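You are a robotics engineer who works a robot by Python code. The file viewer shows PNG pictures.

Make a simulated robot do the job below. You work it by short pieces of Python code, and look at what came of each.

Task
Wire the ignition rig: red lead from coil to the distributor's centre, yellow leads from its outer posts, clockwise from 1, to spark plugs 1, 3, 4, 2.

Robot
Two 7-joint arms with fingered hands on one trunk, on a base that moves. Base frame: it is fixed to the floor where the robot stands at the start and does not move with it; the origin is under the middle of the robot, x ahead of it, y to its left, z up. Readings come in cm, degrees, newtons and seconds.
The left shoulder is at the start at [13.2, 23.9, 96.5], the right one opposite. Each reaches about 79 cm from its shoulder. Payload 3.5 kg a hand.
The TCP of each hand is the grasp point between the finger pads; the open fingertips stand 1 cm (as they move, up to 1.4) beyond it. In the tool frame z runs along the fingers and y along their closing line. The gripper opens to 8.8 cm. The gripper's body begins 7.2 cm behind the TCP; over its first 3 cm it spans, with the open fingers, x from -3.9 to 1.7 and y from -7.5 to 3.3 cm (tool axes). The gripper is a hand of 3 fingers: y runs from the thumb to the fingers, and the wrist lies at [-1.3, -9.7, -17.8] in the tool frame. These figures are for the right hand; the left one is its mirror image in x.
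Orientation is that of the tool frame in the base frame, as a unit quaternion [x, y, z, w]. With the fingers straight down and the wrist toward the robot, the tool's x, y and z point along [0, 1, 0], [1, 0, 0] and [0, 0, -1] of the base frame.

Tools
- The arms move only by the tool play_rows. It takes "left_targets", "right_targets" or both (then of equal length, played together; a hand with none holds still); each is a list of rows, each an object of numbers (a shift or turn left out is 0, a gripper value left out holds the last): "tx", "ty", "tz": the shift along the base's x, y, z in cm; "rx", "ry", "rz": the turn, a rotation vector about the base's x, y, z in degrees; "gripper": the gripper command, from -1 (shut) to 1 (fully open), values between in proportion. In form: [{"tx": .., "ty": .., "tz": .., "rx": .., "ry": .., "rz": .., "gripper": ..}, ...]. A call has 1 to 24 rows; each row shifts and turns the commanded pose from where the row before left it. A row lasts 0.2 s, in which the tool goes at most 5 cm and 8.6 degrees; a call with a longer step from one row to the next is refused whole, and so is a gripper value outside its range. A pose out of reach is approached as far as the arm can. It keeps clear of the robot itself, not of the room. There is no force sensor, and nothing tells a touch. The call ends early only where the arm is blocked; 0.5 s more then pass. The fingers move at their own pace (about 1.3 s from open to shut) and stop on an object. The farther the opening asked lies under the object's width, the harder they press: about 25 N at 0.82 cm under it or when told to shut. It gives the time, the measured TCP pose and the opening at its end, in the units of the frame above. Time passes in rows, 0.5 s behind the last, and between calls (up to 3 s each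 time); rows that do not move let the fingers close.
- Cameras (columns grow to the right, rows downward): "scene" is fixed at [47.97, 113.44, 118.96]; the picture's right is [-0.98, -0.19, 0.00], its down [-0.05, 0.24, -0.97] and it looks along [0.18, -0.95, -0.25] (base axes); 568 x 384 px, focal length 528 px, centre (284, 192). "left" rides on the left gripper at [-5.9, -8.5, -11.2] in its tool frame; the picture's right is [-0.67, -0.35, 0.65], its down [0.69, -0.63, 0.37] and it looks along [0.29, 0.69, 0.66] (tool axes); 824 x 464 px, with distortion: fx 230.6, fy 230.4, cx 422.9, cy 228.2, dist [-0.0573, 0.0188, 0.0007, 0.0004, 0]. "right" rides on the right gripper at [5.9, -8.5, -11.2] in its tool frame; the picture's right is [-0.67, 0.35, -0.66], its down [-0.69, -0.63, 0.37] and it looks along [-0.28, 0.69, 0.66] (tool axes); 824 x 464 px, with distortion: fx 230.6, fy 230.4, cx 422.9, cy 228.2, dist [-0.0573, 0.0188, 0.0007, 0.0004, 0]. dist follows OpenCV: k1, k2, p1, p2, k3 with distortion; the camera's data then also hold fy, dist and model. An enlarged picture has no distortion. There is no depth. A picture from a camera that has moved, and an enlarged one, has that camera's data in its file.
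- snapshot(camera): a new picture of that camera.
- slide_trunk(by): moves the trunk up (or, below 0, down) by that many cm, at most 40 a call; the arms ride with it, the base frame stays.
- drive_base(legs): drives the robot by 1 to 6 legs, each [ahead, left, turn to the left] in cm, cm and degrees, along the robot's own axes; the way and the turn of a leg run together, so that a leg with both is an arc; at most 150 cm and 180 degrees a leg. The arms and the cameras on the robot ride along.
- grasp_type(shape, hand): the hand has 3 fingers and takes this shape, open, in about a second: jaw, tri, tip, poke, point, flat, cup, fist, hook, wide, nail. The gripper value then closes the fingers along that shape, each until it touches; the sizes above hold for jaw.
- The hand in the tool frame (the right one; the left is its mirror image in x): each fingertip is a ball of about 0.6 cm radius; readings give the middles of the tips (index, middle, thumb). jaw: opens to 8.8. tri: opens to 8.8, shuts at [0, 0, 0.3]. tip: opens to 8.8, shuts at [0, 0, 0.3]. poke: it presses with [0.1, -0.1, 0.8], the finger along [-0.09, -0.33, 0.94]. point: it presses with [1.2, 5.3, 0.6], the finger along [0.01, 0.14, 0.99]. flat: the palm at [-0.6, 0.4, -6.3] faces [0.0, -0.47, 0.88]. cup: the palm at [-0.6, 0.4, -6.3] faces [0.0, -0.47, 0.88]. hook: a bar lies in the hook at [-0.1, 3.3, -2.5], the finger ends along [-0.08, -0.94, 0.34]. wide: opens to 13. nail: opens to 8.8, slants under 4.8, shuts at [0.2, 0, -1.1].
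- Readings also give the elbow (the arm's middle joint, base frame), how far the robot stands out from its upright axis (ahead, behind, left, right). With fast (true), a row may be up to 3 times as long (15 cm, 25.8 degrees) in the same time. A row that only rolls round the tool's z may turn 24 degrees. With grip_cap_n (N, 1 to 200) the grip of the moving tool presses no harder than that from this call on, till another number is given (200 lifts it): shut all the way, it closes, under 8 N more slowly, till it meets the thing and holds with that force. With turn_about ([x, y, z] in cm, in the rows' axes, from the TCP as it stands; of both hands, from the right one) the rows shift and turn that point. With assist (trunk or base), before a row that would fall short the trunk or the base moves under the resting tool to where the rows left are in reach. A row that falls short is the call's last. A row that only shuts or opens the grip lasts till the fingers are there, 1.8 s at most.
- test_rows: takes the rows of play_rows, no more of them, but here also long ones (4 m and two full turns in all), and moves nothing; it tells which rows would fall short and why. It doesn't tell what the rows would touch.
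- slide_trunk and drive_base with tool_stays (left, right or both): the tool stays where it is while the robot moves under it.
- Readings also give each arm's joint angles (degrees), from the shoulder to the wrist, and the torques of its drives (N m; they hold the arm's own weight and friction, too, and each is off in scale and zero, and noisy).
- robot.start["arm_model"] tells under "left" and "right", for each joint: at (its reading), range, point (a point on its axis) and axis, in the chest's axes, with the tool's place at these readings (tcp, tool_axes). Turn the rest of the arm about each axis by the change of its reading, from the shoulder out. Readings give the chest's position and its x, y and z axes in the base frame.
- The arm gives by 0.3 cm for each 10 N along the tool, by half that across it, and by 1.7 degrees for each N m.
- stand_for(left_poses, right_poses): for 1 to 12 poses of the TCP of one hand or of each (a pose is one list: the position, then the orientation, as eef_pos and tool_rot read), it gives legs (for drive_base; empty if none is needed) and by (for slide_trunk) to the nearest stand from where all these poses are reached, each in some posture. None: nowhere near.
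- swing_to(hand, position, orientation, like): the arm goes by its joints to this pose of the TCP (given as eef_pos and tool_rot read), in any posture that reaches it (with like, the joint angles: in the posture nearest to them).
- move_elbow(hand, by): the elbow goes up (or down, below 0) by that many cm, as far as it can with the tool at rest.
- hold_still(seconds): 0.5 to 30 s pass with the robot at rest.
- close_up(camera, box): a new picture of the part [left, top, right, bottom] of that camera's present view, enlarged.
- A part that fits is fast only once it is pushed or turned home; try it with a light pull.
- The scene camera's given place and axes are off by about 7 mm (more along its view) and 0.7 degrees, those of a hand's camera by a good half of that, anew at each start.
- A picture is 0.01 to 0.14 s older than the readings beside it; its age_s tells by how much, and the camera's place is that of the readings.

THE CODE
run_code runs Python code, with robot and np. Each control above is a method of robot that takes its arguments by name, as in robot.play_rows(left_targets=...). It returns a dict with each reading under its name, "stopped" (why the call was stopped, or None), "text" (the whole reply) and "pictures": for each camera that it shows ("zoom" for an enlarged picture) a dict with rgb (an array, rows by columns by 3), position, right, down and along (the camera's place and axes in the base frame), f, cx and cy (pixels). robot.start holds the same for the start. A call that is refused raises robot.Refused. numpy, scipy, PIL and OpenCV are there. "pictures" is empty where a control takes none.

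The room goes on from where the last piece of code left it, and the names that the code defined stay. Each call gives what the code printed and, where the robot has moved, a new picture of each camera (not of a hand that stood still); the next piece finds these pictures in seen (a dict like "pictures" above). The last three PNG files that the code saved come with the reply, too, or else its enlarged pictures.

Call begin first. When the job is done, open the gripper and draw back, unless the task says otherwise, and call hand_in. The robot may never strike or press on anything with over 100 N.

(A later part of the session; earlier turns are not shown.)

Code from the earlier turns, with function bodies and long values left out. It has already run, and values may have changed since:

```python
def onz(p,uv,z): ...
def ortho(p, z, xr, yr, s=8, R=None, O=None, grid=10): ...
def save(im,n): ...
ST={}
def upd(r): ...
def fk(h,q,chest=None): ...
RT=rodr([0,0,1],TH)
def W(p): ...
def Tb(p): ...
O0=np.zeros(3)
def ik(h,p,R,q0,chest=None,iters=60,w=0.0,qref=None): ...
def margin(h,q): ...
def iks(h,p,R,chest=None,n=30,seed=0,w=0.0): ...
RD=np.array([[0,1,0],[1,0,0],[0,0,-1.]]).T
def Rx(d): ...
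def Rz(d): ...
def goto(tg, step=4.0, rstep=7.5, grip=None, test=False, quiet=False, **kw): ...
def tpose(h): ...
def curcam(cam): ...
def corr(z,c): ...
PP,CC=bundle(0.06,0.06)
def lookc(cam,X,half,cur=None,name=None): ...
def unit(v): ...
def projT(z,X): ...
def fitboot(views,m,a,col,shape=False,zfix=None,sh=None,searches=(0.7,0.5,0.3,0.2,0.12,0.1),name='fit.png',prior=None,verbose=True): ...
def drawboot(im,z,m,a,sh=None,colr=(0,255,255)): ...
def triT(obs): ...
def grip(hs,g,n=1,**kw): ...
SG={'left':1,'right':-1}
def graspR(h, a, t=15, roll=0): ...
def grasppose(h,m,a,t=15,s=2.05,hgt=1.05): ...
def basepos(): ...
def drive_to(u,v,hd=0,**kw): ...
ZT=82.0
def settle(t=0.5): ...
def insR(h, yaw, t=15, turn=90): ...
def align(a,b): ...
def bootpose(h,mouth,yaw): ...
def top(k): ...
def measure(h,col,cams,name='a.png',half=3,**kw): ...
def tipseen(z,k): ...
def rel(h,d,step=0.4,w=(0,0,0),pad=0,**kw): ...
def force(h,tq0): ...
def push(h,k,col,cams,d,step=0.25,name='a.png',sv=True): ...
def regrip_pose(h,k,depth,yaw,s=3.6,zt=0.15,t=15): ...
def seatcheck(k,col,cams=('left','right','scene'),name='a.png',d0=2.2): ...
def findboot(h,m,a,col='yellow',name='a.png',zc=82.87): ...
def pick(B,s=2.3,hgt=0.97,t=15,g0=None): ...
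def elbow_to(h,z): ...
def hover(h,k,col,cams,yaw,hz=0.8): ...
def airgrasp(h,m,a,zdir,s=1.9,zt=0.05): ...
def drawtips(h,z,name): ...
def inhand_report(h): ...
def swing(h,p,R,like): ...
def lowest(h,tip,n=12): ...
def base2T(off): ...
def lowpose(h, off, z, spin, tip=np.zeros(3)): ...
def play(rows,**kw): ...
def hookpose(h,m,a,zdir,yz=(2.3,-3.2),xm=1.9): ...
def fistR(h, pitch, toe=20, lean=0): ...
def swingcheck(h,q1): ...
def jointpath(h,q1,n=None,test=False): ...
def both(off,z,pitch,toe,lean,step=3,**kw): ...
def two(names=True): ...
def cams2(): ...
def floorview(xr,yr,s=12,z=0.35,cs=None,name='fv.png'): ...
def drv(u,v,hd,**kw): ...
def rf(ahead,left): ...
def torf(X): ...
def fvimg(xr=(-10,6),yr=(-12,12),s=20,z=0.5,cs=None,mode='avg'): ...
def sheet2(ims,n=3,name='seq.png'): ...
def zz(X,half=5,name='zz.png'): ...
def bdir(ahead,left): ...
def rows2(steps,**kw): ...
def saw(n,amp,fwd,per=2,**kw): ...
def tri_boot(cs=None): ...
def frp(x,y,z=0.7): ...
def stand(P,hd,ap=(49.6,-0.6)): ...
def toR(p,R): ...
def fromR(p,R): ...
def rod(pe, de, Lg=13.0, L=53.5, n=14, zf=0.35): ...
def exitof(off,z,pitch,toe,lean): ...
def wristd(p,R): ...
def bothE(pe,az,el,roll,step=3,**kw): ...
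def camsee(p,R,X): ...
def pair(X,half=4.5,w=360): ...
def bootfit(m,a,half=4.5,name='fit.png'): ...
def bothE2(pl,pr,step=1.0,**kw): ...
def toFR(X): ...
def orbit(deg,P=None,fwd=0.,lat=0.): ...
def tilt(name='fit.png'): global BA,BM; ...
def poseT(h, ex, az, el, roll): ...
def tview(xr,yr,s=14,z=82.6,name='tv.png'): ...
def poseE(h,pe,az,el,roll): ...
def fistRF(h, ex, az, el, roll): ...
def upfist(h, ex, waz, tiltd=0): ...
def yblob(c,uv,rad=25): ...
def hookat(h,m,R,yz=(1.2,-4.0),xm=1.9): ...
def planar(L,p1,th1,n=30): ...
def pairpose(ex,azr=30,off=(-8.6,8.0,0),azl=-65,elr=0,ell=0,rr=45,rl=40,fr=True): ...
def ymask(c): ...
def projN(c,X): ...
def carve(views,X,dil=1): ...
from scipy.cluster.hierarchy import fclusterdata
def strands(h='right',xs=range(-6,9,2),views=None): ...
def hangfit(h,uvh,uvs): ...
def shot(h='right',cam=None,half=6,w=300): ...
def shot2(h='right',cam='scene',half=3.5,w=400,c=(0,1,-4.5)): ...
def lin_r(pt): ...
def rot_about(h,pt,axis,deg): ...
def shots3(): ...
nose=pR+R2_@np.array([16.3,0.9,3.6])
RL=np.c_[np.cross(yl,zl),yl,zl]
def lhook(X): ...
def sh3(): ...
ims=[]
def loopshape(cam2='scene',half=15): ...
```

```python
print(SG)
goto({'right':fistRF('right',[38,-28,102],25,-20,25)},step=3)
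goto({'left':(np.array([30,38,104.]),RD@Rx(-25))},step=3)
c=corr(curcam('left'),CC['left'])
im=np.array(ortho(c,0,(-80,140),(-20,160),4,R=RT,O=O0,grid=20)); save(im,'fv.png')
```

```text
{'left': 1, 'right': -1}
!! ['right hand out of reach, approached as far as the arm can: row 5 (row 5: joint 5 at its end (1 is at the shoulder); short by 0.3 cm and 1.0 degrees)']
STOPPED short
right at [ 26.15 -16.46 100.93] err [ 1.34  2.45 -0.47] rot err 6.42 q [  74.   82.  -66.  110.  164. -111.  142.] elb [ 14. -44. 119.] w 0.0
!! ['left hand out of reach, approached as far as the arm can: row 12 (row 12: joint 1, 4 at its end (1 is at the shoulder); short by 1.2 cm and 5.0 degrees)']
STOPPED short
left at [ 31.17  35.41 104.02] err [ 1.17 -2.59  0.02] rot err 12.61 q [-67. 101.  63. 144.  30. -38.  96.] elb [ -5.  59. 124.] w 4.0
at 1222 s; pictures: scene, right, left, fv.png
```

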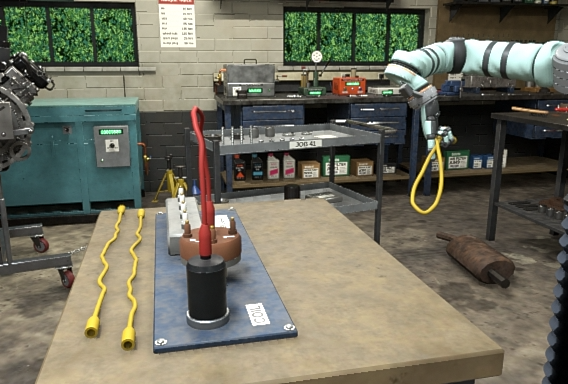

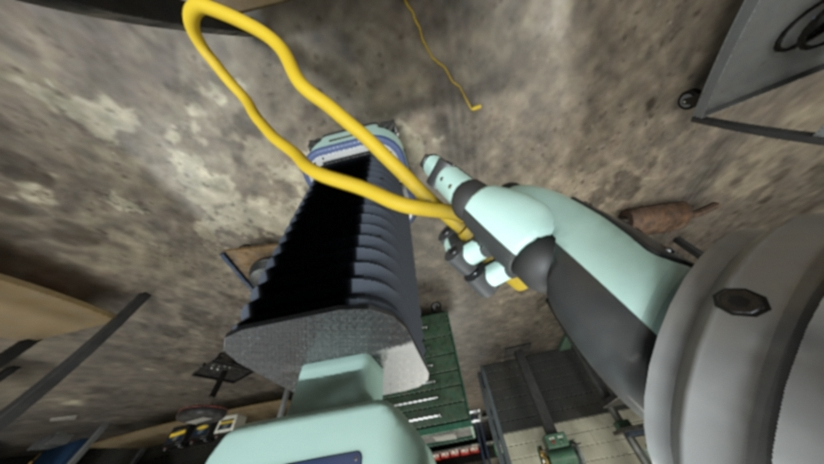

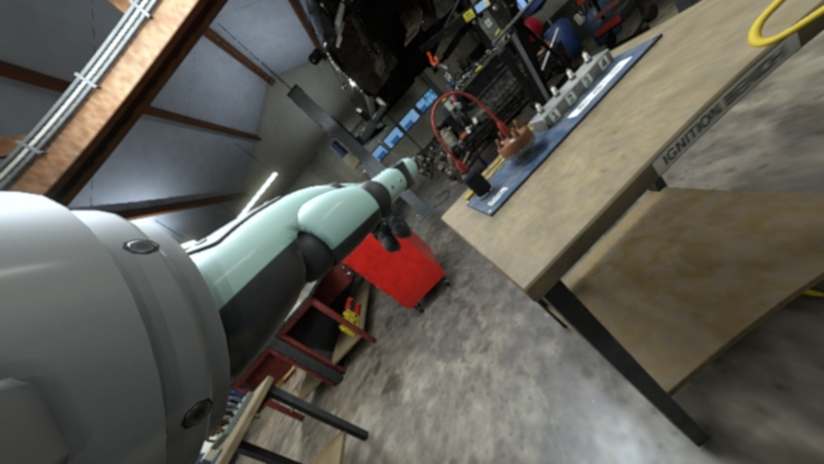

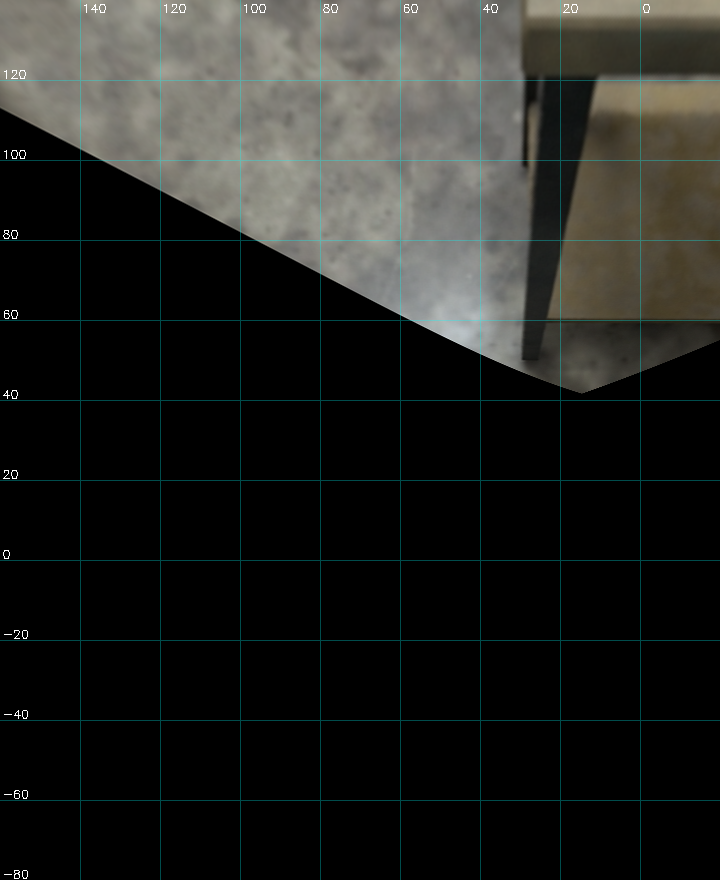

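```python
p=np.array([38,36,100.]); R=RD@Rx(30)
sol=iks('left',W(p),RT@R,n=30,w=0.3)
for s_ in sol[:8]: print(round(s_[0],1),s_[1].round(),Tb(s_[2][3]).round())
swing('left',p,R,[70,50,-60,90,120,-90,110])
c=corr(curcam('left'),CC['left'])
im=np.array(ortho(c,0,(-80,140),(-20,160),4,R=RT,O=O0,grid=20)); save(im,'fv.png')
```

```text
40.5 [ 85.  79. -73. 102. 123. -97.  71.] [ 15.  54. 122.]
40.5 [ 85.  79. -74. 102. 124. -97.  71.] [ 15.  54. 122.]
40.5 [ 85.  79. -74. 102. 124. -97.  71.] [ 15.  54. 122.]
40.5 [ 85.  79. -74. 102. 124. -97.  71.] [ 15.  54. 122.]
40.5 [ 85.  79. -74. 102. 124. -96.  71.] [ 15.  54. 122.]
8.0 [ 105.   80. -100.  102. -102.   83. -164.] [ 15.  52. 127.]
8.0 [ 105.   80. -100.  102. -102.   83. -164.] [ 15.  52. 127.]
8.0 [ 105.   80. -100.  102. -102.   83. -164.] [ 15.  52. 127.]
ik [  71.   75.  -53.  101.  123. -110.   77.] 0.0 [ 15.33  54.03 117.49]
None [71.0, 76.0, -53.4, 101.8, 123.3, -109.1, 76.8] [38.01 36.   99.96] [ 14.88  54.04 117.79]
at 1226 s; pictures: scene, left, fv.png
```

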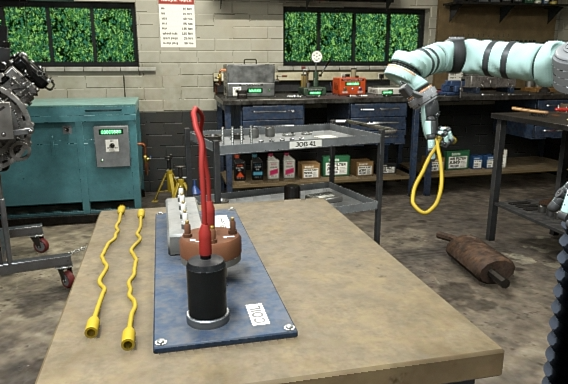

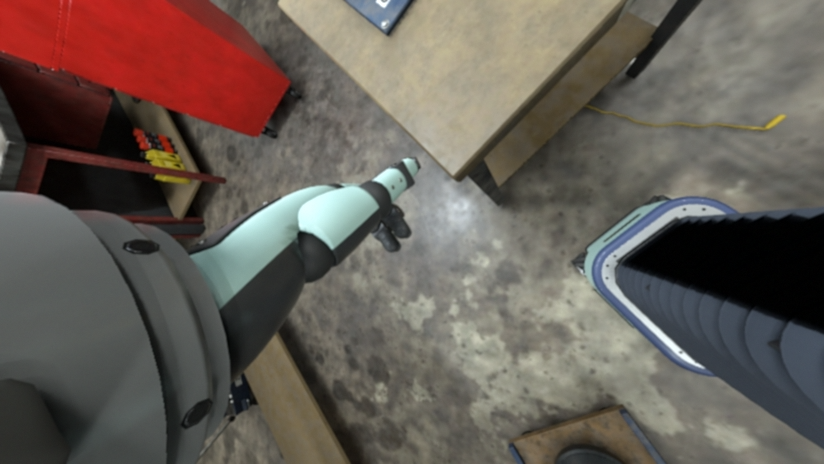

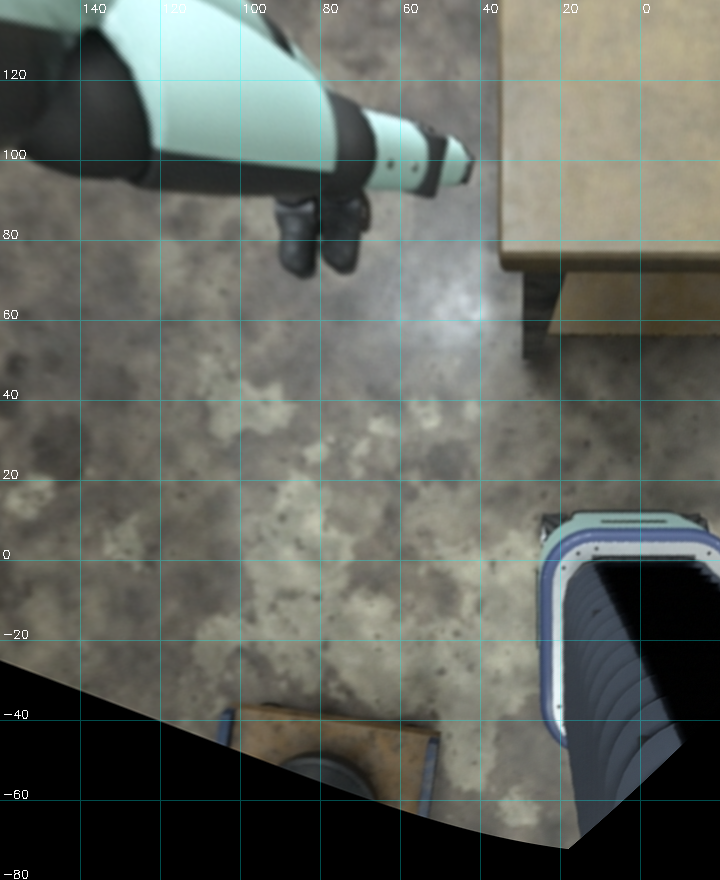

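```python
q0=np.array(ST['right_joint angles'])
for ex,az,el,ro in [([36,-42,112],20,-10,30),([36,-42,112],40,10,50),([34,-44,112],10,20,60),([34,-44,112],30,30,70),([34,-44,112],0,45,80)]:
    p,R=fistRF('right',ex,az,el,ro); q,e,pts=ik('right',W(p),RT@R,q0,w=0.3)
    print(ex,az,el,ro,q.round(),round(e,2),round(margin('right',q)),torf(Tb(pts[3])).round(),'nose',np.round(torf(p+R@np.array([19.5,5,3.3]))),round((p+R@np.array([19.5,5,3.3]))[2]))
```

```text
[36, -42, 112] 20 -10 30 [ 111.  110. -101.   97.  163. -136.  137.] 13.46 1 [  9. -53.] nose [ 49. -31.] 102
[36, -42, 112] 40 10 50 [ 169.   97. -146.   71.  163. -160.  125.] 33.08 1 [ 11. -50.] nose [ 44. -24.] 111
[34, -44, 112] 10 20 60 [ -65.  146.  -73.   58.  163. -162.  -39.] 55.72 1 [ 20. -46.] nose [ 49. -32.] 115
[34, -44, 112] 30 30 70 [ -65.  146.  -50.   61.  163. -159.  -25.] 49.47 1 [ 21. -46.] nose [ 43. -28.] 119
[34, -44, 112] 0 45 80 [ -65.  146.  -65.   58.  163. -162.  -67.] 54.13 1 [ 20. -46.] nose [ 46. -35.] 124
at 1226 s; pictures: none, as the robot has not moved
```

```python
NOSE=np.array([19.5,5,3.3])
for q in [[35,35,0,95,100,-70,50],[40,50,0,110,100,-80,60],[45,45,10,110,90,-70,50],[45,50,10,115,110,-80,40],[30,45,10,120,120,-70,40]]:
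    p,R,pts,_=fk('right',np.array(q,float)); p=Tb(p); R=RT.T@R; n_=p+R@NOSE
    print(q,'tcp',np.round(torf(p)),round(p[2]),'nose',np.round(torf(n_)),round(n_[2]),'elb',torf(Tb(pts[3])).round(),round(pts[3][2]),'x',np.round(R[:,0],2))
```

```text
[35, 35, 0, 95, 100, -70, 50] tcp [ 57. -18.] 102 nose [60. -6.] 118 elb [ 22. -40.] 95 x [-0.12  0.45  0.89]
[40, 50, 0, 110, 100, -80, 60] tcp [ 53. -20.] 110 nose [52. -3.] 122 elb [ 23. -45.] 102 x [-0.27  0.7   0.66]
[45, 45, 10, 110, 90, -70, 50] tcp [ 55. -22.] 121 nose [52. -7.] 134 elb [ 25. -43.] 102 x [-0.47  0.66  0.58]
[45, 50, 10, 115, 110, -80, 40] tcp [ 49. -19.] 121 nose [40. -3.] 129 elb [ 24. -45.] 104 x [-0.67  0.62  0.4 ]
[30, 45, 10, 120, 120, -70, 40] tcp [ 44. -17.] 115 nose [36. -6.] 130 elb [ 19. -45.] 98 x [-0.6   0.35  0.72]
at 1226 s; pictures: none, as the robot has not moved
```

```python
for q in [[10,30,50,100,100,-70,50],[20,35,60,110,100,-70,60],[25,35,70,105,110,-80,90],[30,40,60,100,90,-90,120],[15,45,50,115,100,-90,120]]:
    p,R,pts,_=fk('right',np.array(q,float)); p=Tb(p); R=RT.T@R; n_=p+R@NOSE
    print(q,'tcp',np.round(torf(p)),round(p[2]),'nose',np.round(torf(n_)),round(n_[2]),'elb',torf(Tb(pts[3])).round(),round(pts[3][2]),'x',np.round(R[:,0],2))
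def inbase(B,p,R):
    M=Rz(-B[2]); return fromR(M@(np.array(p)-[B[0],B[1],0]),M@R)
def marg(h,B,p,R,q0=None):
    p,R=inbase(B,p,R); q,e,pts=ik(h,W(p),RT@R,q0 if q0 is not None else [70,50,-60,90,120,-90,90],w=0.3); return (q.round().astype(int).tolist(),round(e,1),round(margin(h,q)))
aC=np.array([0,1.,0])
for B in [(50,60,0),(56,64,-20),(62,67,-35),(70,70,-50)]:
    print(B)
    for v_ in [21.5,40]:
        print('  pinch',v_,marg('left',B,*grasppose('left',[96.5,v_,82.9],aC,t=5,s=2.0,hgt=1.27)))
    for zd in [(-1,0,-0.3),(-1,0,-1),(1,0,-1),(1,0,-0.3),(0,0,-1)]:
        pp_=hookpose('left',[96.5,40,82.7],aC,zd,(1.8,-3.8),2.5); print('  hook',zd,'y',np.round(pp_[1][:,1],1),marg('left',B,*pp_))
```

```text
[10, 30, 50, 100, 100, -70, 50] tcp [ 47. -52.] 103 nose [ 53. -49.] 122 elb [  9. -41.] 91 x [0.04 0.23 0.97]
[20, 35, 60, 110, 100, -70, 60] tcp [ 43. -53.] 121 nose [ 44. -49.] 141 elb [ 13. -43.] 93 x [-0.27  0.25  0.93]
[25, 35, 70, 105, 110, -80, 90] tcp [ 39. -57.] 124 nose [ 39. -64.] 143 elb [ 15. -43.] 94 x [-0.3  -0.33  0.9 ]
[30, 40, 60, 100, 90, -90, 120] tcp [ 47. -58.] 121 nose [ 54. -71.] 136 elb [ 18. -44.] 97 x [ 0.04 -0.56  0.83]
[15, 45, 50, 115, 100, -90, 120] tcp [ 45. -47.] 117 nose [ 56. -53.] 133 elb [ 11. -47.] 96 x [ 0.27 -0.27  0.92]
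(50, 60, 0)
  pinch 21.5 ([100, -22, -75, 5, 59, -80, 106], np.float64(34.9), 1)
  pinch 40 ([84, -19, -75, 43, 61, -95, 112], np.float64(0.0), 4)
  hook (-1, 0, -0.3) y [ 0.3  0.  -1. ] ([78, -17, -27, 23, 85, -122, 93], np.float64(10.4), 6)
  hook (-1, 0, -1) y [ 0.7  0.  -0.7] ([81, -16, -51, 28, 85, -102, 90], np.float64(6.1), 7)
  hook (1, 0, -1) y [ 0.7 -0.   0.7] ([50, -22, -65, 29, -35, -83, 132], np.float64(10.9), 1)
  hook (1, 0, -0.3) y [ 0.3 -0.   1. ] ([47, -22, -60, 8, -70, -97, 160], np.float64(17.6), 1)
  hook (0, 0, -1) y [ 1. -0.  0.] ([73, -19, -72, 45, 46, -90, 113], np.float64(0.0), 4)
(56, 64, -20)
  pinch 21.5 ([97, -22, -72, 3, 60, -85, 113], np.float64(22.4), 1)
  pinch 40 ([84, 2, -83, 71, 80, -116, 147], np.float64(0.0), 25)
  hook (-1, 0, -0.3) y [ 0.3  0.  -1. ] ([73, -13, -7, 23, 83, -129, 101], np.float64(2.2), 10)
  hook (-1, 0, -1) y [ 0.7  0.  -0.7] ([78, 3, -69, 53, 106, -100, 114], np.float64(0.0), 26)
  hook (1, 0, -1) y [ 0.7 -0.   0.7] ([35, -22, -51, 49, -45, -98, 129], np.float64(0.4), 1)
  hook (1, 0, -0.3) y [ 0.3 -0.   1. ] ([45, -22, -34, 7, -77, -112, 165], np.float64(12.4), 1)
  hook (0, 0, -1) y [ 1. -0.  0.] ([43, -17, -42, 70, 15, -115, 112], np.float64(0.0), 6)
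(62, 67, -35)
  pinch 21.5 ([94, -22, -69, 3, 61, -91, 122], np.float64(13.5), 1)
  pinch 40 ([110, 5, -115, 84, 106, -91, 165], np.float64(0.0), 7)
  hook (-1, 0, -0.3) y [ 0.3  0.  -1. ] ([66, 15, -57, 59, 127, -107, 118], np.float64(0.0), 37)
  hook (-1, 0, -1) y [ 0.7  0.  -0.7] ([82, 21, -85, 77, 111, -85, 132], np.float64(0.0), 40)
  hook (1, 0, -1) y [ 0.7 -0.   0.7] ([25, -22, -43, 57, -51, -108, 130], np.float64(0.4), 1)
  hook (1, 0, -0.3) y [ 0.3 -0.   1. ] ([42, -22, -29, 12, -66, -127, 169], np.float64(8.7), 1)
  hook (0, 0, -1) y [ 1. -0.  0.] ([28, -22, -32, 81, -2, -121, 112], np.float64(0.0), 1)
(70, 70, -50)
  pinch 21.5 ([87, -15, -62, 23, 64, -112, 143], np.float64(6.1), 8)
  pinch 40 ([126, -3, -133, 90, 125, -70, 170], np.float64(0.0), 2)
  hook (-1, 0, -0.3) y [ 0.3  0.  -1. ] ([65, 32, -70, 84, 125, -82, 127], np.float64(0.0), 39)
  hook (-1, 0, -1) y [ 0.7  0.  -0.7] ([92, 29, -102, 93, 111, -64, 148], np.float64(0.0), 24)
  hook (1, 0, -1) y [ 0.7 -0.   0.7] ([110, -22, -146, 64, 138, -106, 171], np.float64(9.2), 1)
  hook (1, 0, -0.3) y [ 0.3 -0.   1. ] ([33, -22, -16, 24, -72, -139, 170], np.float64(8.7), 1)
  hook (0, 0, -1) y [ 1. -0.  0.] ([125, -14, -139, 87, 123, -59, 171], np.float64(1.2), 1)
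at 1226 s; pictures: none, as the robot has not moved
```

```python
def pinchrev(m,a,s=1.5,hgt=1.27):
    a=unit([a[0],a[1],0]); x=-a; z=np.array([0,0,-1.]); R=np.c_[x,np.cross(z,x),z]; p=np.array(m)-a*s; p[2]=ZT+hgt; return p,R
for B in [(78,68,-90),(85,70,-90),(90,72,-90),(95,72,-105),(100,72,-115),(80,74,-75)]:
    print(B)
    for v_ in [21.5,40]:
        print('  pinch',v_,marg('left',B,*pinchrev([96.5,v_,82.9],aC),q0=[40,50,-20,90,130,-90,0]))
    for zd in [(-1,0,-0.3),(-1,0,-1)]:
        pp_=hookpose('left',[96.5,40,82.7],aC,zd,(1.8,-3.8),2.5); print('  hook',zd,marg('left',B,*pp_))
```

```text
(78, 68, -90)
  pinch 21.5 ([41, 46, -31, 89, 114, -92, -33], np.float64(0.0), 50)
  pinch 40 ([21, 70, -38, 131, 101, -65, -24], np.float64(0.0), 13)
  hook (-1, 0, -0.3) ([40, 79, -69, 130, 92, -41, 151], np.float64(0.0), 14)
  hook (-1, 0, -1) ([33, 60, -53, 134, 88, -101, 171], np.float64(7.9), 1)
(85, 70, -90)
  pinch 21.5 ([48, 37, -35, 84, 108, -90, -28], np.float64(0.0), 56)
  pinch 40 ([36, 60, -51, 128, 92, -66, -9], np.float64(0.0), 16)
  hook (-1, 0, -0.3) ([22, 52, -41, 127, 89, -76, 167], np.float64(0.0), 5)
  hook (-1, 0, -1) ([48, 50, -65, 128, 88, -100, 171], np.float64(11.5), 1)
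(90, 72, -90)
  pinch 21.5 ([53, 28, -36, 76, 104, -90, -27], np.float64(0.0), 51)
  pinch 40 ([44, 51, -56, 123, 89, -68, -2], np.float64(0.0), 21)
  hook (-1, 0, -0.3) ([21, 33, -34, 121, 87, -95, 171], np.float64(0.6), 1)
  hook (-1, 0, -1) ([61, 43, -75, 120, 89, -94, 171], np.float64(12.6), 1)
(95, 72, -105)
  pinch 21.5 ([43, 43, -34, 91, 101, -81, -17], np.float64(0.0), 53)
  pinch 40 ([33, 56, -49, 132, 77, -68, 13], np.float64(0.0), 12)
  hook (-1, 0, -0.3) ([0, 5, -11, 129, 80, -125, 171], np.float64(0.9), 1)
  hook (-1, 0, -1) ([41, 44, -57, 127, 88, -111, 171], np.float64(17.1), 1)
(100, 72, -115)
  pinch 21.5 ([37, 50, -32, 98, 97, -75, -10], np.float64(0.0), 46)
  pinch 40 ([27, 56, -46, 135, 69, -71, 25], np.float64(0.0), 9)
  hook (-1, 0, -0.3) ([-5, -16, -2, 132, 68, -133, 166], np.float64(0.0), 6)
  hook (-1, 0, -1) ([33, 42, -50, 128, 87, -119, 171], np.float64(20.1), 1)
(80, 74, -75)
  pinch 21.5 ([67, 9, -22, 40, 100, -104, -49], np.float64(0.0), 32)
  pinch 40 ([49, 45, -52, 106, 109, -79, -26], np.float64(0.0), 38)
  hook (-1, 0, -0.3) ([75, 53, -94, 107, 115, -40, 137], np.float64(0.0), 35)
  hook (-1, 0, -1) ([95, 40, -111, 109, 98, -53, 171], np.float64(2.1), 1)
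at 1226 s; pictures: none, as the robot has not moved
```

```python
QPARK=[10,30,50,100,100,-70,50]
jointpath('right',QPARK,test=True)
jointpath('right',QPARK)
upd(robot.grasp_type(shape='jaw',hand='left'))
pL=fromR([40,22,102],Rz(-60)@RD@Rx(15))
goto({'left':pL},test=True)
goto({'left':pL},step=3)
```

```text
end [ 37.92 -45.87 103.28] dist other [54, 49, 46, 47, 52, 62, 75]
end [ 37.92 -45.87 103.28] dist other [54, 49, 46, 47, 52, 62, 75]
right [-9.6, 53.7, 29.7, 98.1, 118.5, -32.2, 33.6] [ -7.69 -43.33  99.67]
every row is in reach
left fingertips at the last pose, as now bent (base frame): [[20.6, 35.2, 100.5], [21.5, 36.3, 100.4], [13.1, 41.0, 103.1]]
left at [ 31.05  28.26 102.06] err [-0.01  0.05  0.06] rot err 0.15 q [ 59.  77. -36. 124. 124. -96.  28.] elb [ 13.  56. 116.] w 8.62
at 1237 s; pictures: scene, right, left
```

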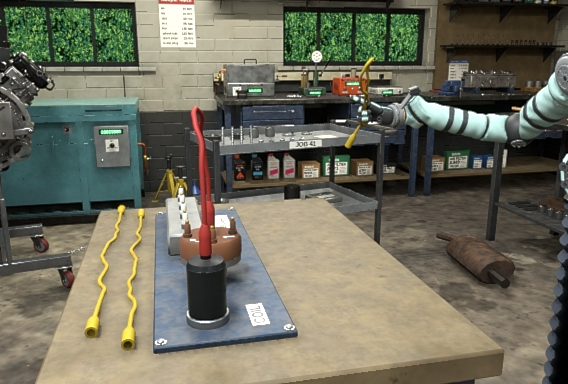

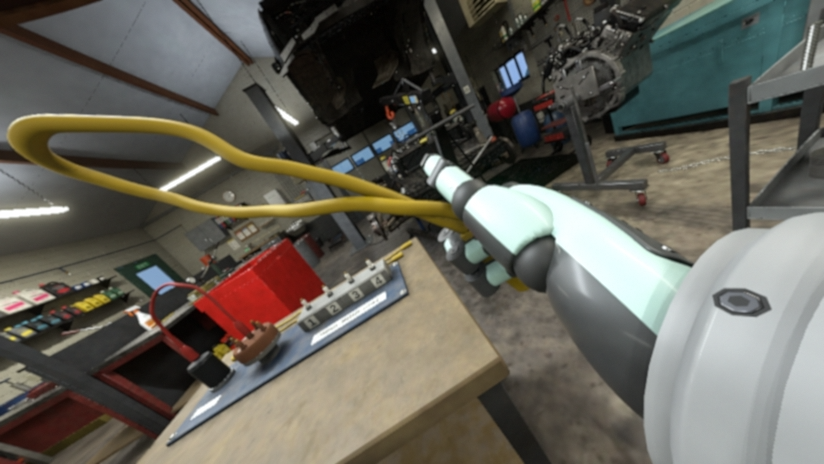

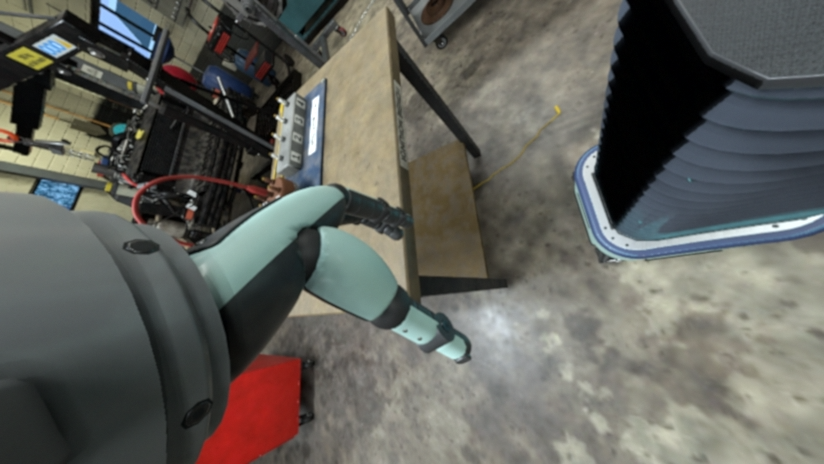

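```python
drv(10,14,0); drv(12,74,0); drv(12,74,-85)
```

```text
base [ 9.6 13.7  0. ] None
base [12.2 73.7 -0.1] None
base [ 12.1  74.3 -86.3] None
at 1247 s; pictures: scene, right, left
```

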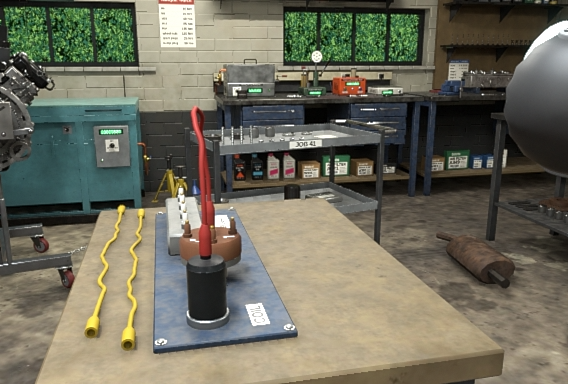

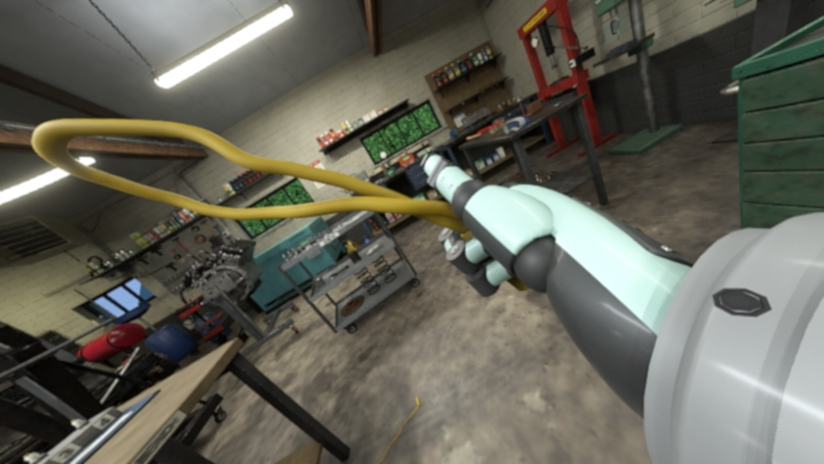

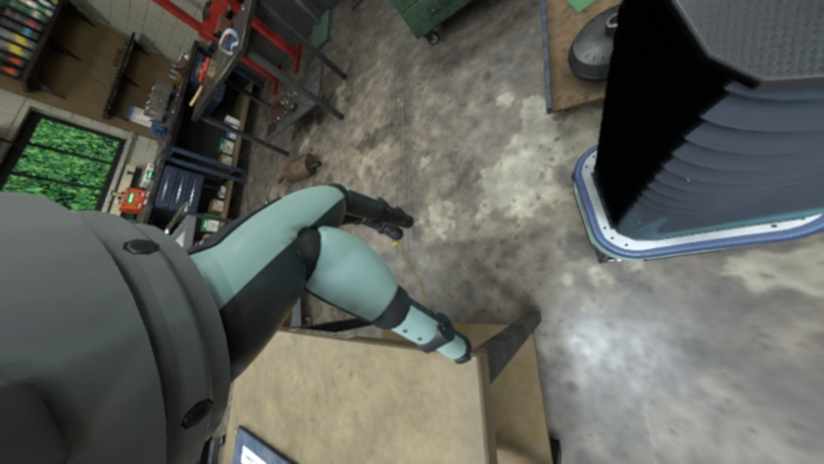

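```python
drv(83,72,-86)
pC,RC=pinchrev([96.5,21.5,82.9],aC)
goto({'left':(pC+[0,3,12],RC)},test=True)
goto({'left':(pC+[0,3,12],RC)},step=3); settle(0.5)
mC,aCm=findboot('left',[96.5,21.5,82.9],aC)
```

```text
base [ 82.1  72.1 -86.2] None
every row is in reach
left fingertips at the last pose, as now bent (base frame): [[74.8, 58.0, 95.0], [75.3, 56.7, 94.9], [84.1, 61.5, 95.1]]
left at [96.74 22.75 95.1 ] err [ 0.24 -0.25 -0.17] rot err 0.14 q [ 61.  44. -38.  89. 123. -97. -17.] elb [123.  44. 106.] w 8.62
mouth [94.98 20.6  82.89] axis [-0.0, 1.0, -0.006] n [82] med 0.010 sd [0.009, 0.008, 0.017, 0.003, 0.006] 
  on table [94.97 20.6  82.87]
at 1254 s; pictures: scene, right, left, a.png
```

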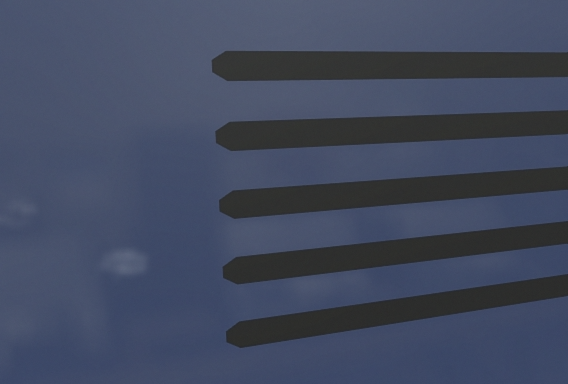

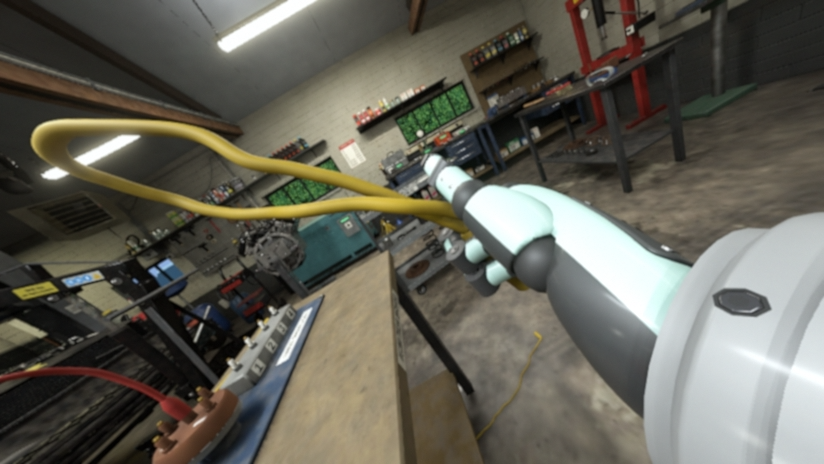

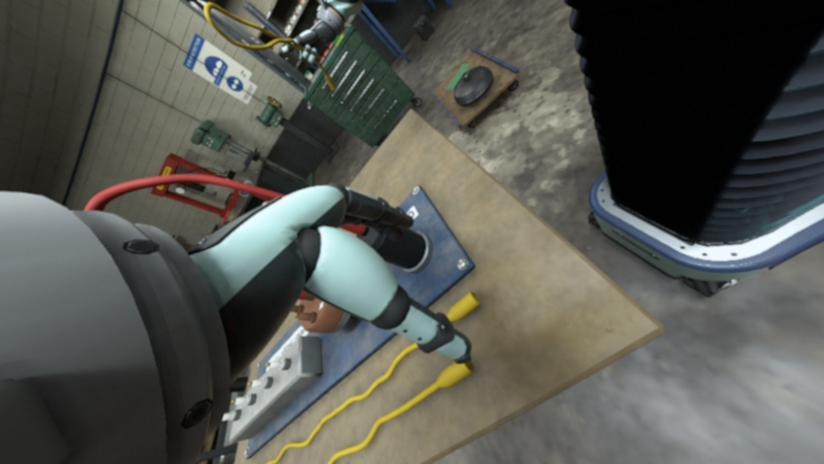

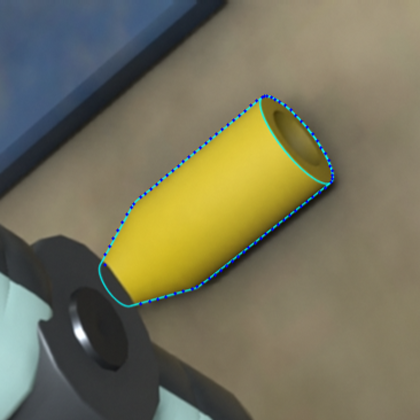

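```python
pC,RC=pinchrev(mC,aCm,s=1.5,hgt=1.27)
grip(['left'],-0.25,3)
goto({'left':(pC+[0,0,4],RC)},step=2); settle(0.5)
mC,aCm=findboot('left',mC,aCm)
pC,RC=pinchrev(mC,aCm,s=1.5,hgt=1.27)
goto({'left':(pC,RC)},step=0.8); settle(0.5)
print(ST['left_fingertips'])
grip(['left'],-0.5,2,grip_cap_n=8); grip(['left'],-1,3,grip_cap_n=8); print(ST['left_fingertips'],ST['left_gripper_width'])
lookc('left',pC,3.5,name='z.png');
```

```text
left at [95.07 19.14 87.36] err [0.1  0.04 0.09] rot err 0.13 q [ 59.  34. -39.  73. 115. -93. -30.] elb [118.  43. 103.] w 3.22
mouth [94.93 20.65 82.89] axis [-0.001, 1.0, -0.005] n [69] med 0.008 sd [0.011, 0.007, 0.018, 0.004, 0.006] 
  on table [94.91 20.64 82.87]
left at [94.6  19.08 83.43] err [-0.31 -0.06  0.16] rot err 0.00 q [ 57.  30. -40.  69. 111. -90. -36.] elb [117.  43. 101.] w 3.21
[[-0.51, 2.18, 0.23], [1.04, 2.12, 0.23], [-0.07, -2.4, 0.23]]
[[-0.54, 1.13, 0.36], [1.0, 1.1, 0.32], [-0.04, -1.41, 0.22]] 1.27
at 1262 s; pictures: scene, left, a.png, z.png
```

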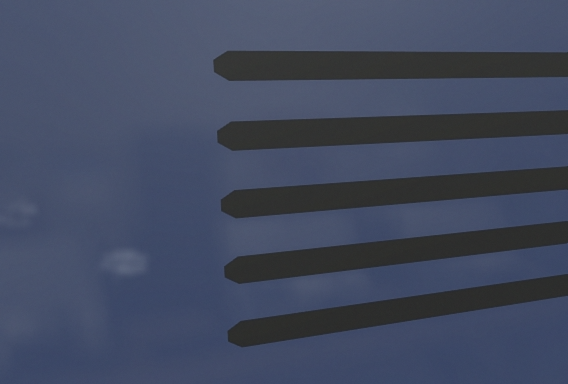

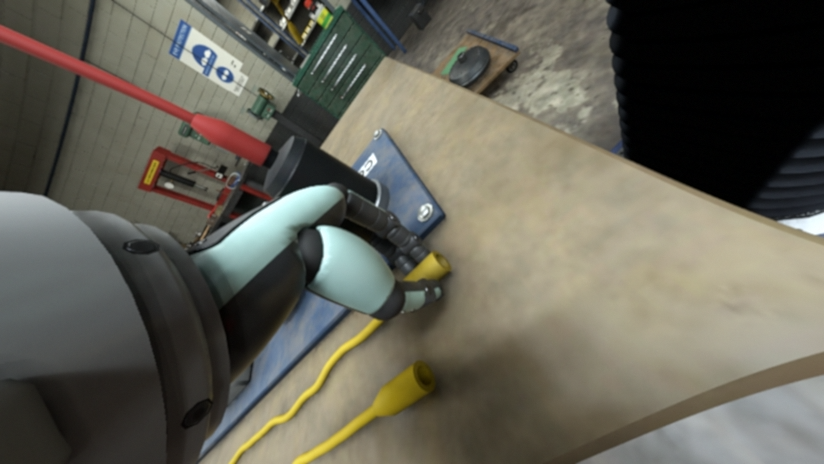

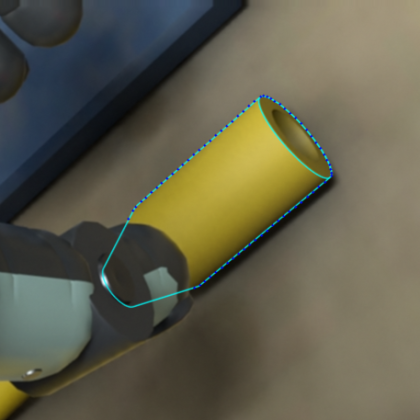

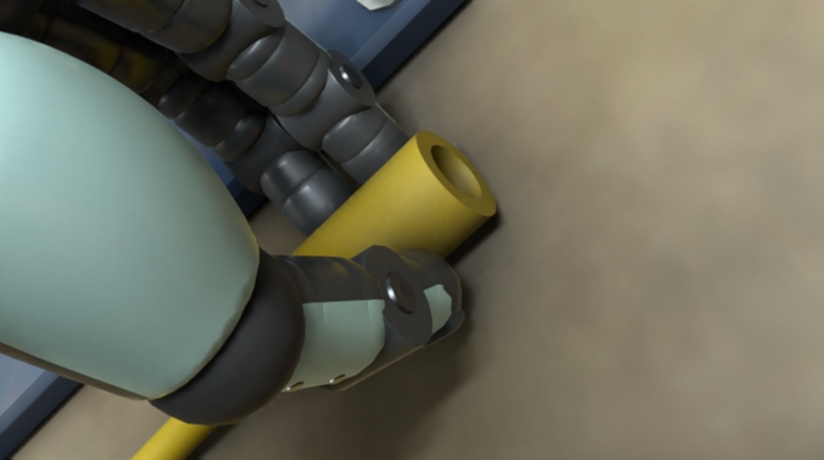

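```python
c=corr(curcam('left'),CC['left'])
print([Tb(onz(c,uv,82.1)).round(1) for uv in [(386,57),(550,130),(750,215)]])
p0=tpose('left')[0]
goto({'left':(p0+[0.3,19,0.15],RC)},step=1.8); settle(0.5)
print(ST['left_fingertips'],ST['left_gripper_width'])
grip(['left'],0.0,3)
rel('left',[0,0,6],step=1.5); settle(1)
```

```text
[array([48.6, 31.1, 82.1]), array([92.6, 31. , 82.1]), array([101.8,  31.1,  82.1])]
left at [95.11 37.97 83.4 ] err [ 0.15 -0.07 -0.01] rot err 0.25 q [ 33.  47. -39. 120.  99. -84. -13.] elb [127.  55.  97.] w 1.22
[[-0.54, 1.13, 0.36], [0.94, 1.21, 0.41], [-0.04, -1.41, 0.22]] 1.22
at 1270 s; pictures: scene, left
```

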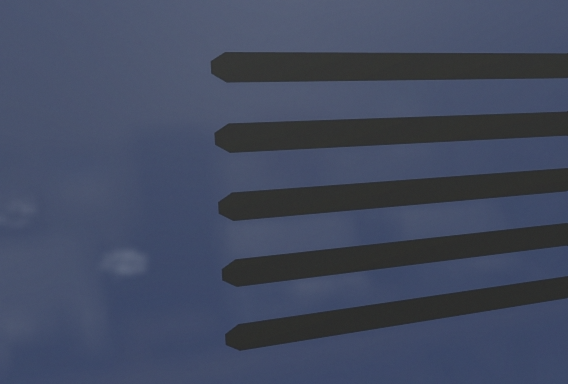

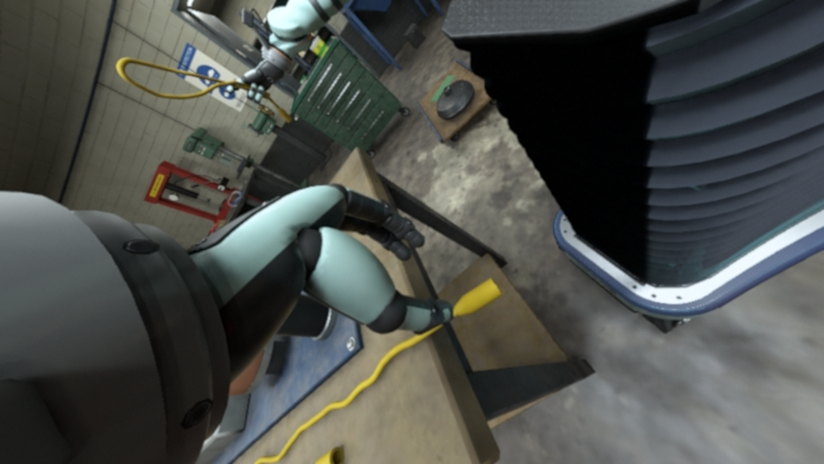

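```python
g0=np.array([95.1,39.4,82.0])
z1=lookc('left',g0-[0,2,0],4)
rel('left',[0,3,8],step=2.5)
upd(robot.grasp_type(shape='hook',hand='left'))
drv(70,73,-52)
pH,RH=hookpose('left',g0,aC,(-1,0,-0.35),(-3,4),2.5)
print(pH,tpose('left')[0])
goto({'left':(pH+[0,2,6],RH)},test=True)
```

```text
base [ 70.   73.1 -52.2] None
[99.87 36.9  80.49] [98.44 54.59 97.42]
every row is in reach
left fingertips at the last pose, as now bent (base frame): [[78.2, 75.6, 84.5], [77.2, 76.9, 84.0], [81.8, 73.4, 83.9]]
at 1275 s; pictures: scene, right, left, 2214_zoom.png
```

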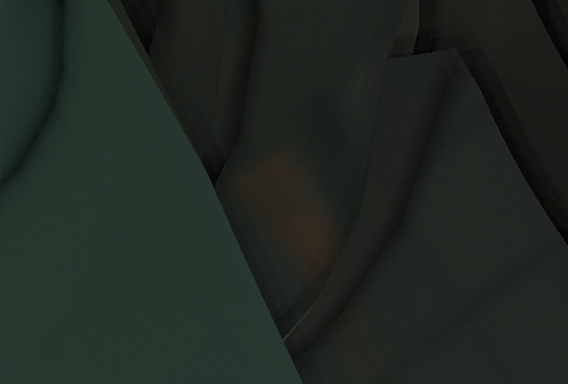

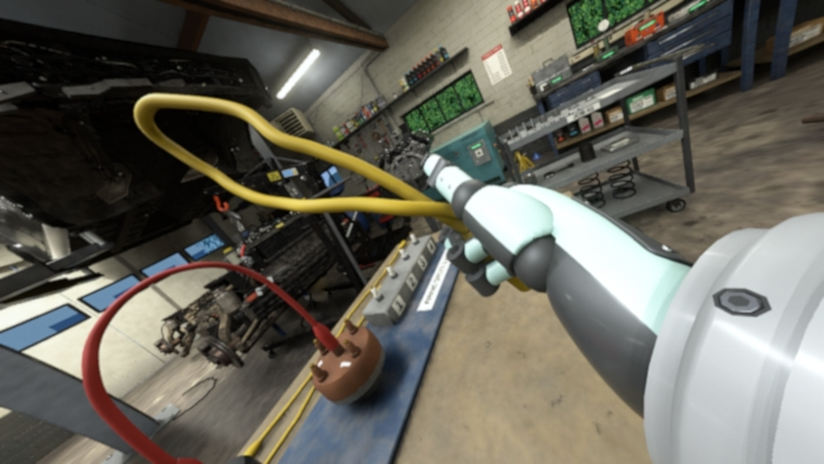

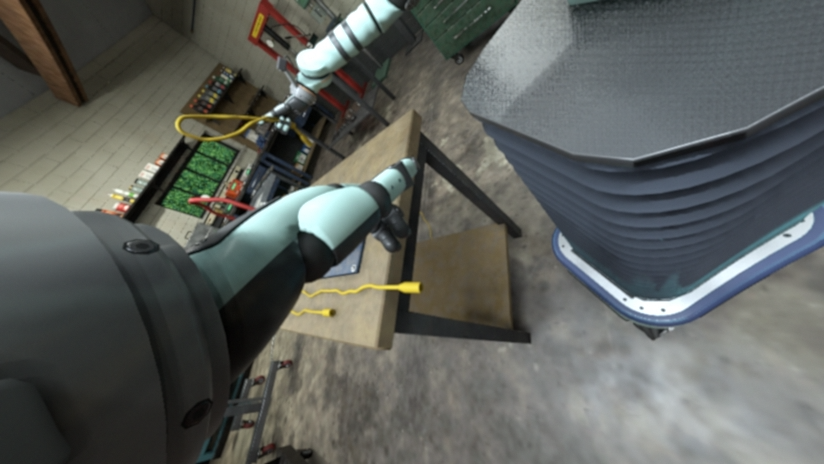

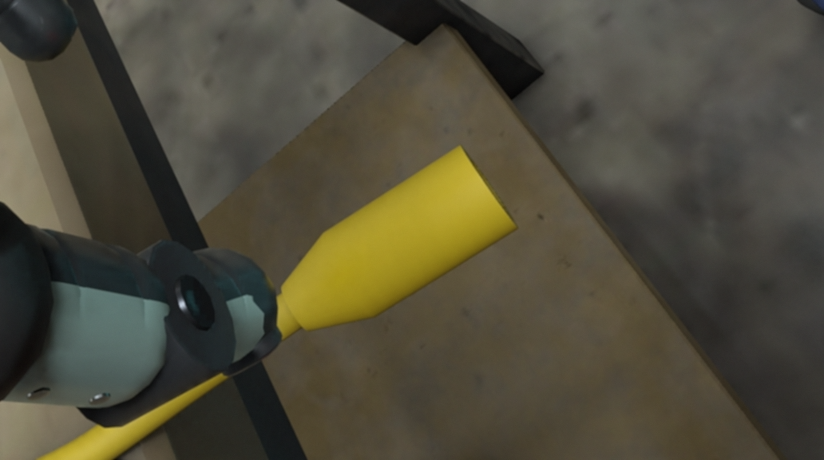

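```python
goto({'left':(pH+[0,3,5],RH)},step=2.5); settle(0.5)
z2=lookc('left',g0-[0,2,0],4)
mC,aC2=fitboot([z1,z2],g0,unit([0,1,-0.15]),'y',searches=(1.5,1.0,0.7,0.5,0.3,0.2,0.12),name='fit.png')
```

```text
left at [99.73 39.89 85.65] err [-0.14 -0.01  0.16] rot err 0.31 q [ 71.  41. -74.  81. 134. -83. 120.] elb [118.  69. 108.] w 3.99
mouth [95.71 39.47 81.72] axis [0.028, 0.979, -0.201] n [77, 33] med 0.015 sd [0.011, 0.004, 0.018, 0.005, 0.007]
at 1280 s; pictures: scene, left, fit.png
```

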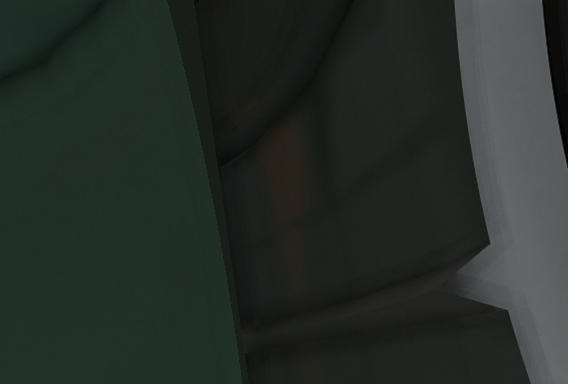

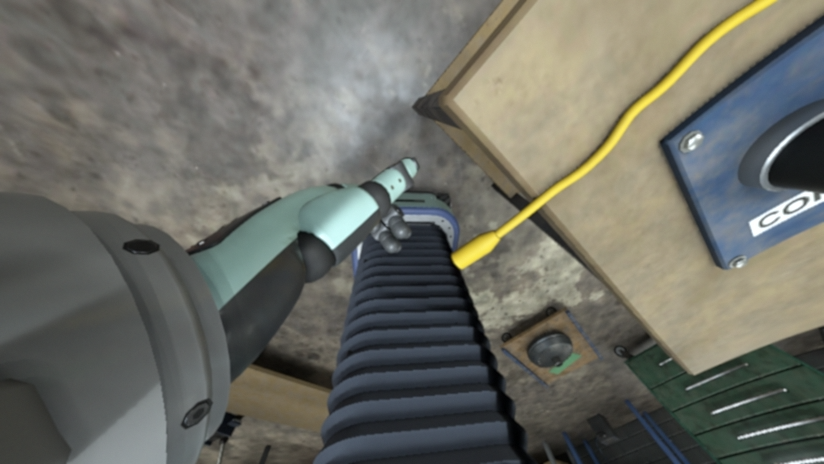

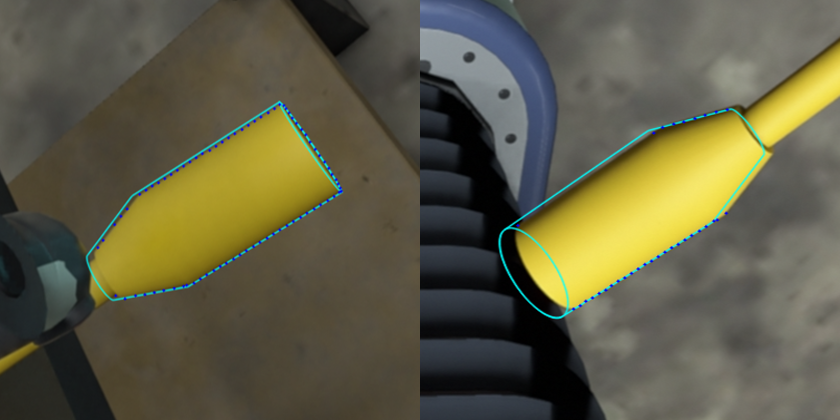

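```python
ZD=(-1,0,-0.35)
goto({'left':hookpose('left',mC,aC2,ZD,(-0.5,1.5),2.0)},step=1.5); settle(0.5)
z3=lookc('left',mC-2*aC2,4)
mC,aC2=fitboot([z2,z3],mC,aC2,'y',searches=(0.7,0.5,0.3,0.2,0.12),name='fit.png')
goto({'left':hookpose('left',mC,aC2,ZD,(0.3,-2.5),2.3)},step=1.0)
goto({'left':hookpose('left',mC,aC2,ZD,(1.4,-4.0),2.3)},step=0.6); settle(0.5)
ims=[]; shot2('left','left',half=5)
grip(['left'],-1,3,grip_cap_n=20); settle(3.5); shot2('left','left',half=5); sheet2(ims,2); print(ST['left_fingertips'])
```

```text
left at [97.24 37.55 82.21] err [0.   0.08 0.07] rot err 0.41 q [ 63.  36. -69.  80. 121. -72. 110.] elb [116.  69. 104.] w 3.99
mouth [95.18 39.31 81.17] axis [0.087, 0.988, -0.129] n [64, 81] med 0.020 sd [0.034, 0.016, 0.045, 0.015, 0.02] 
left at [92.31 37.11 80.74] err [-0.21 -0.08 -0.17] rot err 0.31 q [ 66.  29. -73.  77. 120. -74. 115.] elb [114.  65. 103.] w 3.99
left at [90.89 37.35 81.4 ] err [ 0.14 -0.07 -0.03] rot err 0.38 q [ 66.  29. -74.  80. 119. -73. 118.] elb [115.  66. 104.] w 3.99
[[-0.6, -0.3, -5.21], [0.85, -0.45, -5.46], [-4.1, 4.0, -3.51]]
at 1290 s; pictures: scene, left, fit.png, seq.png
```

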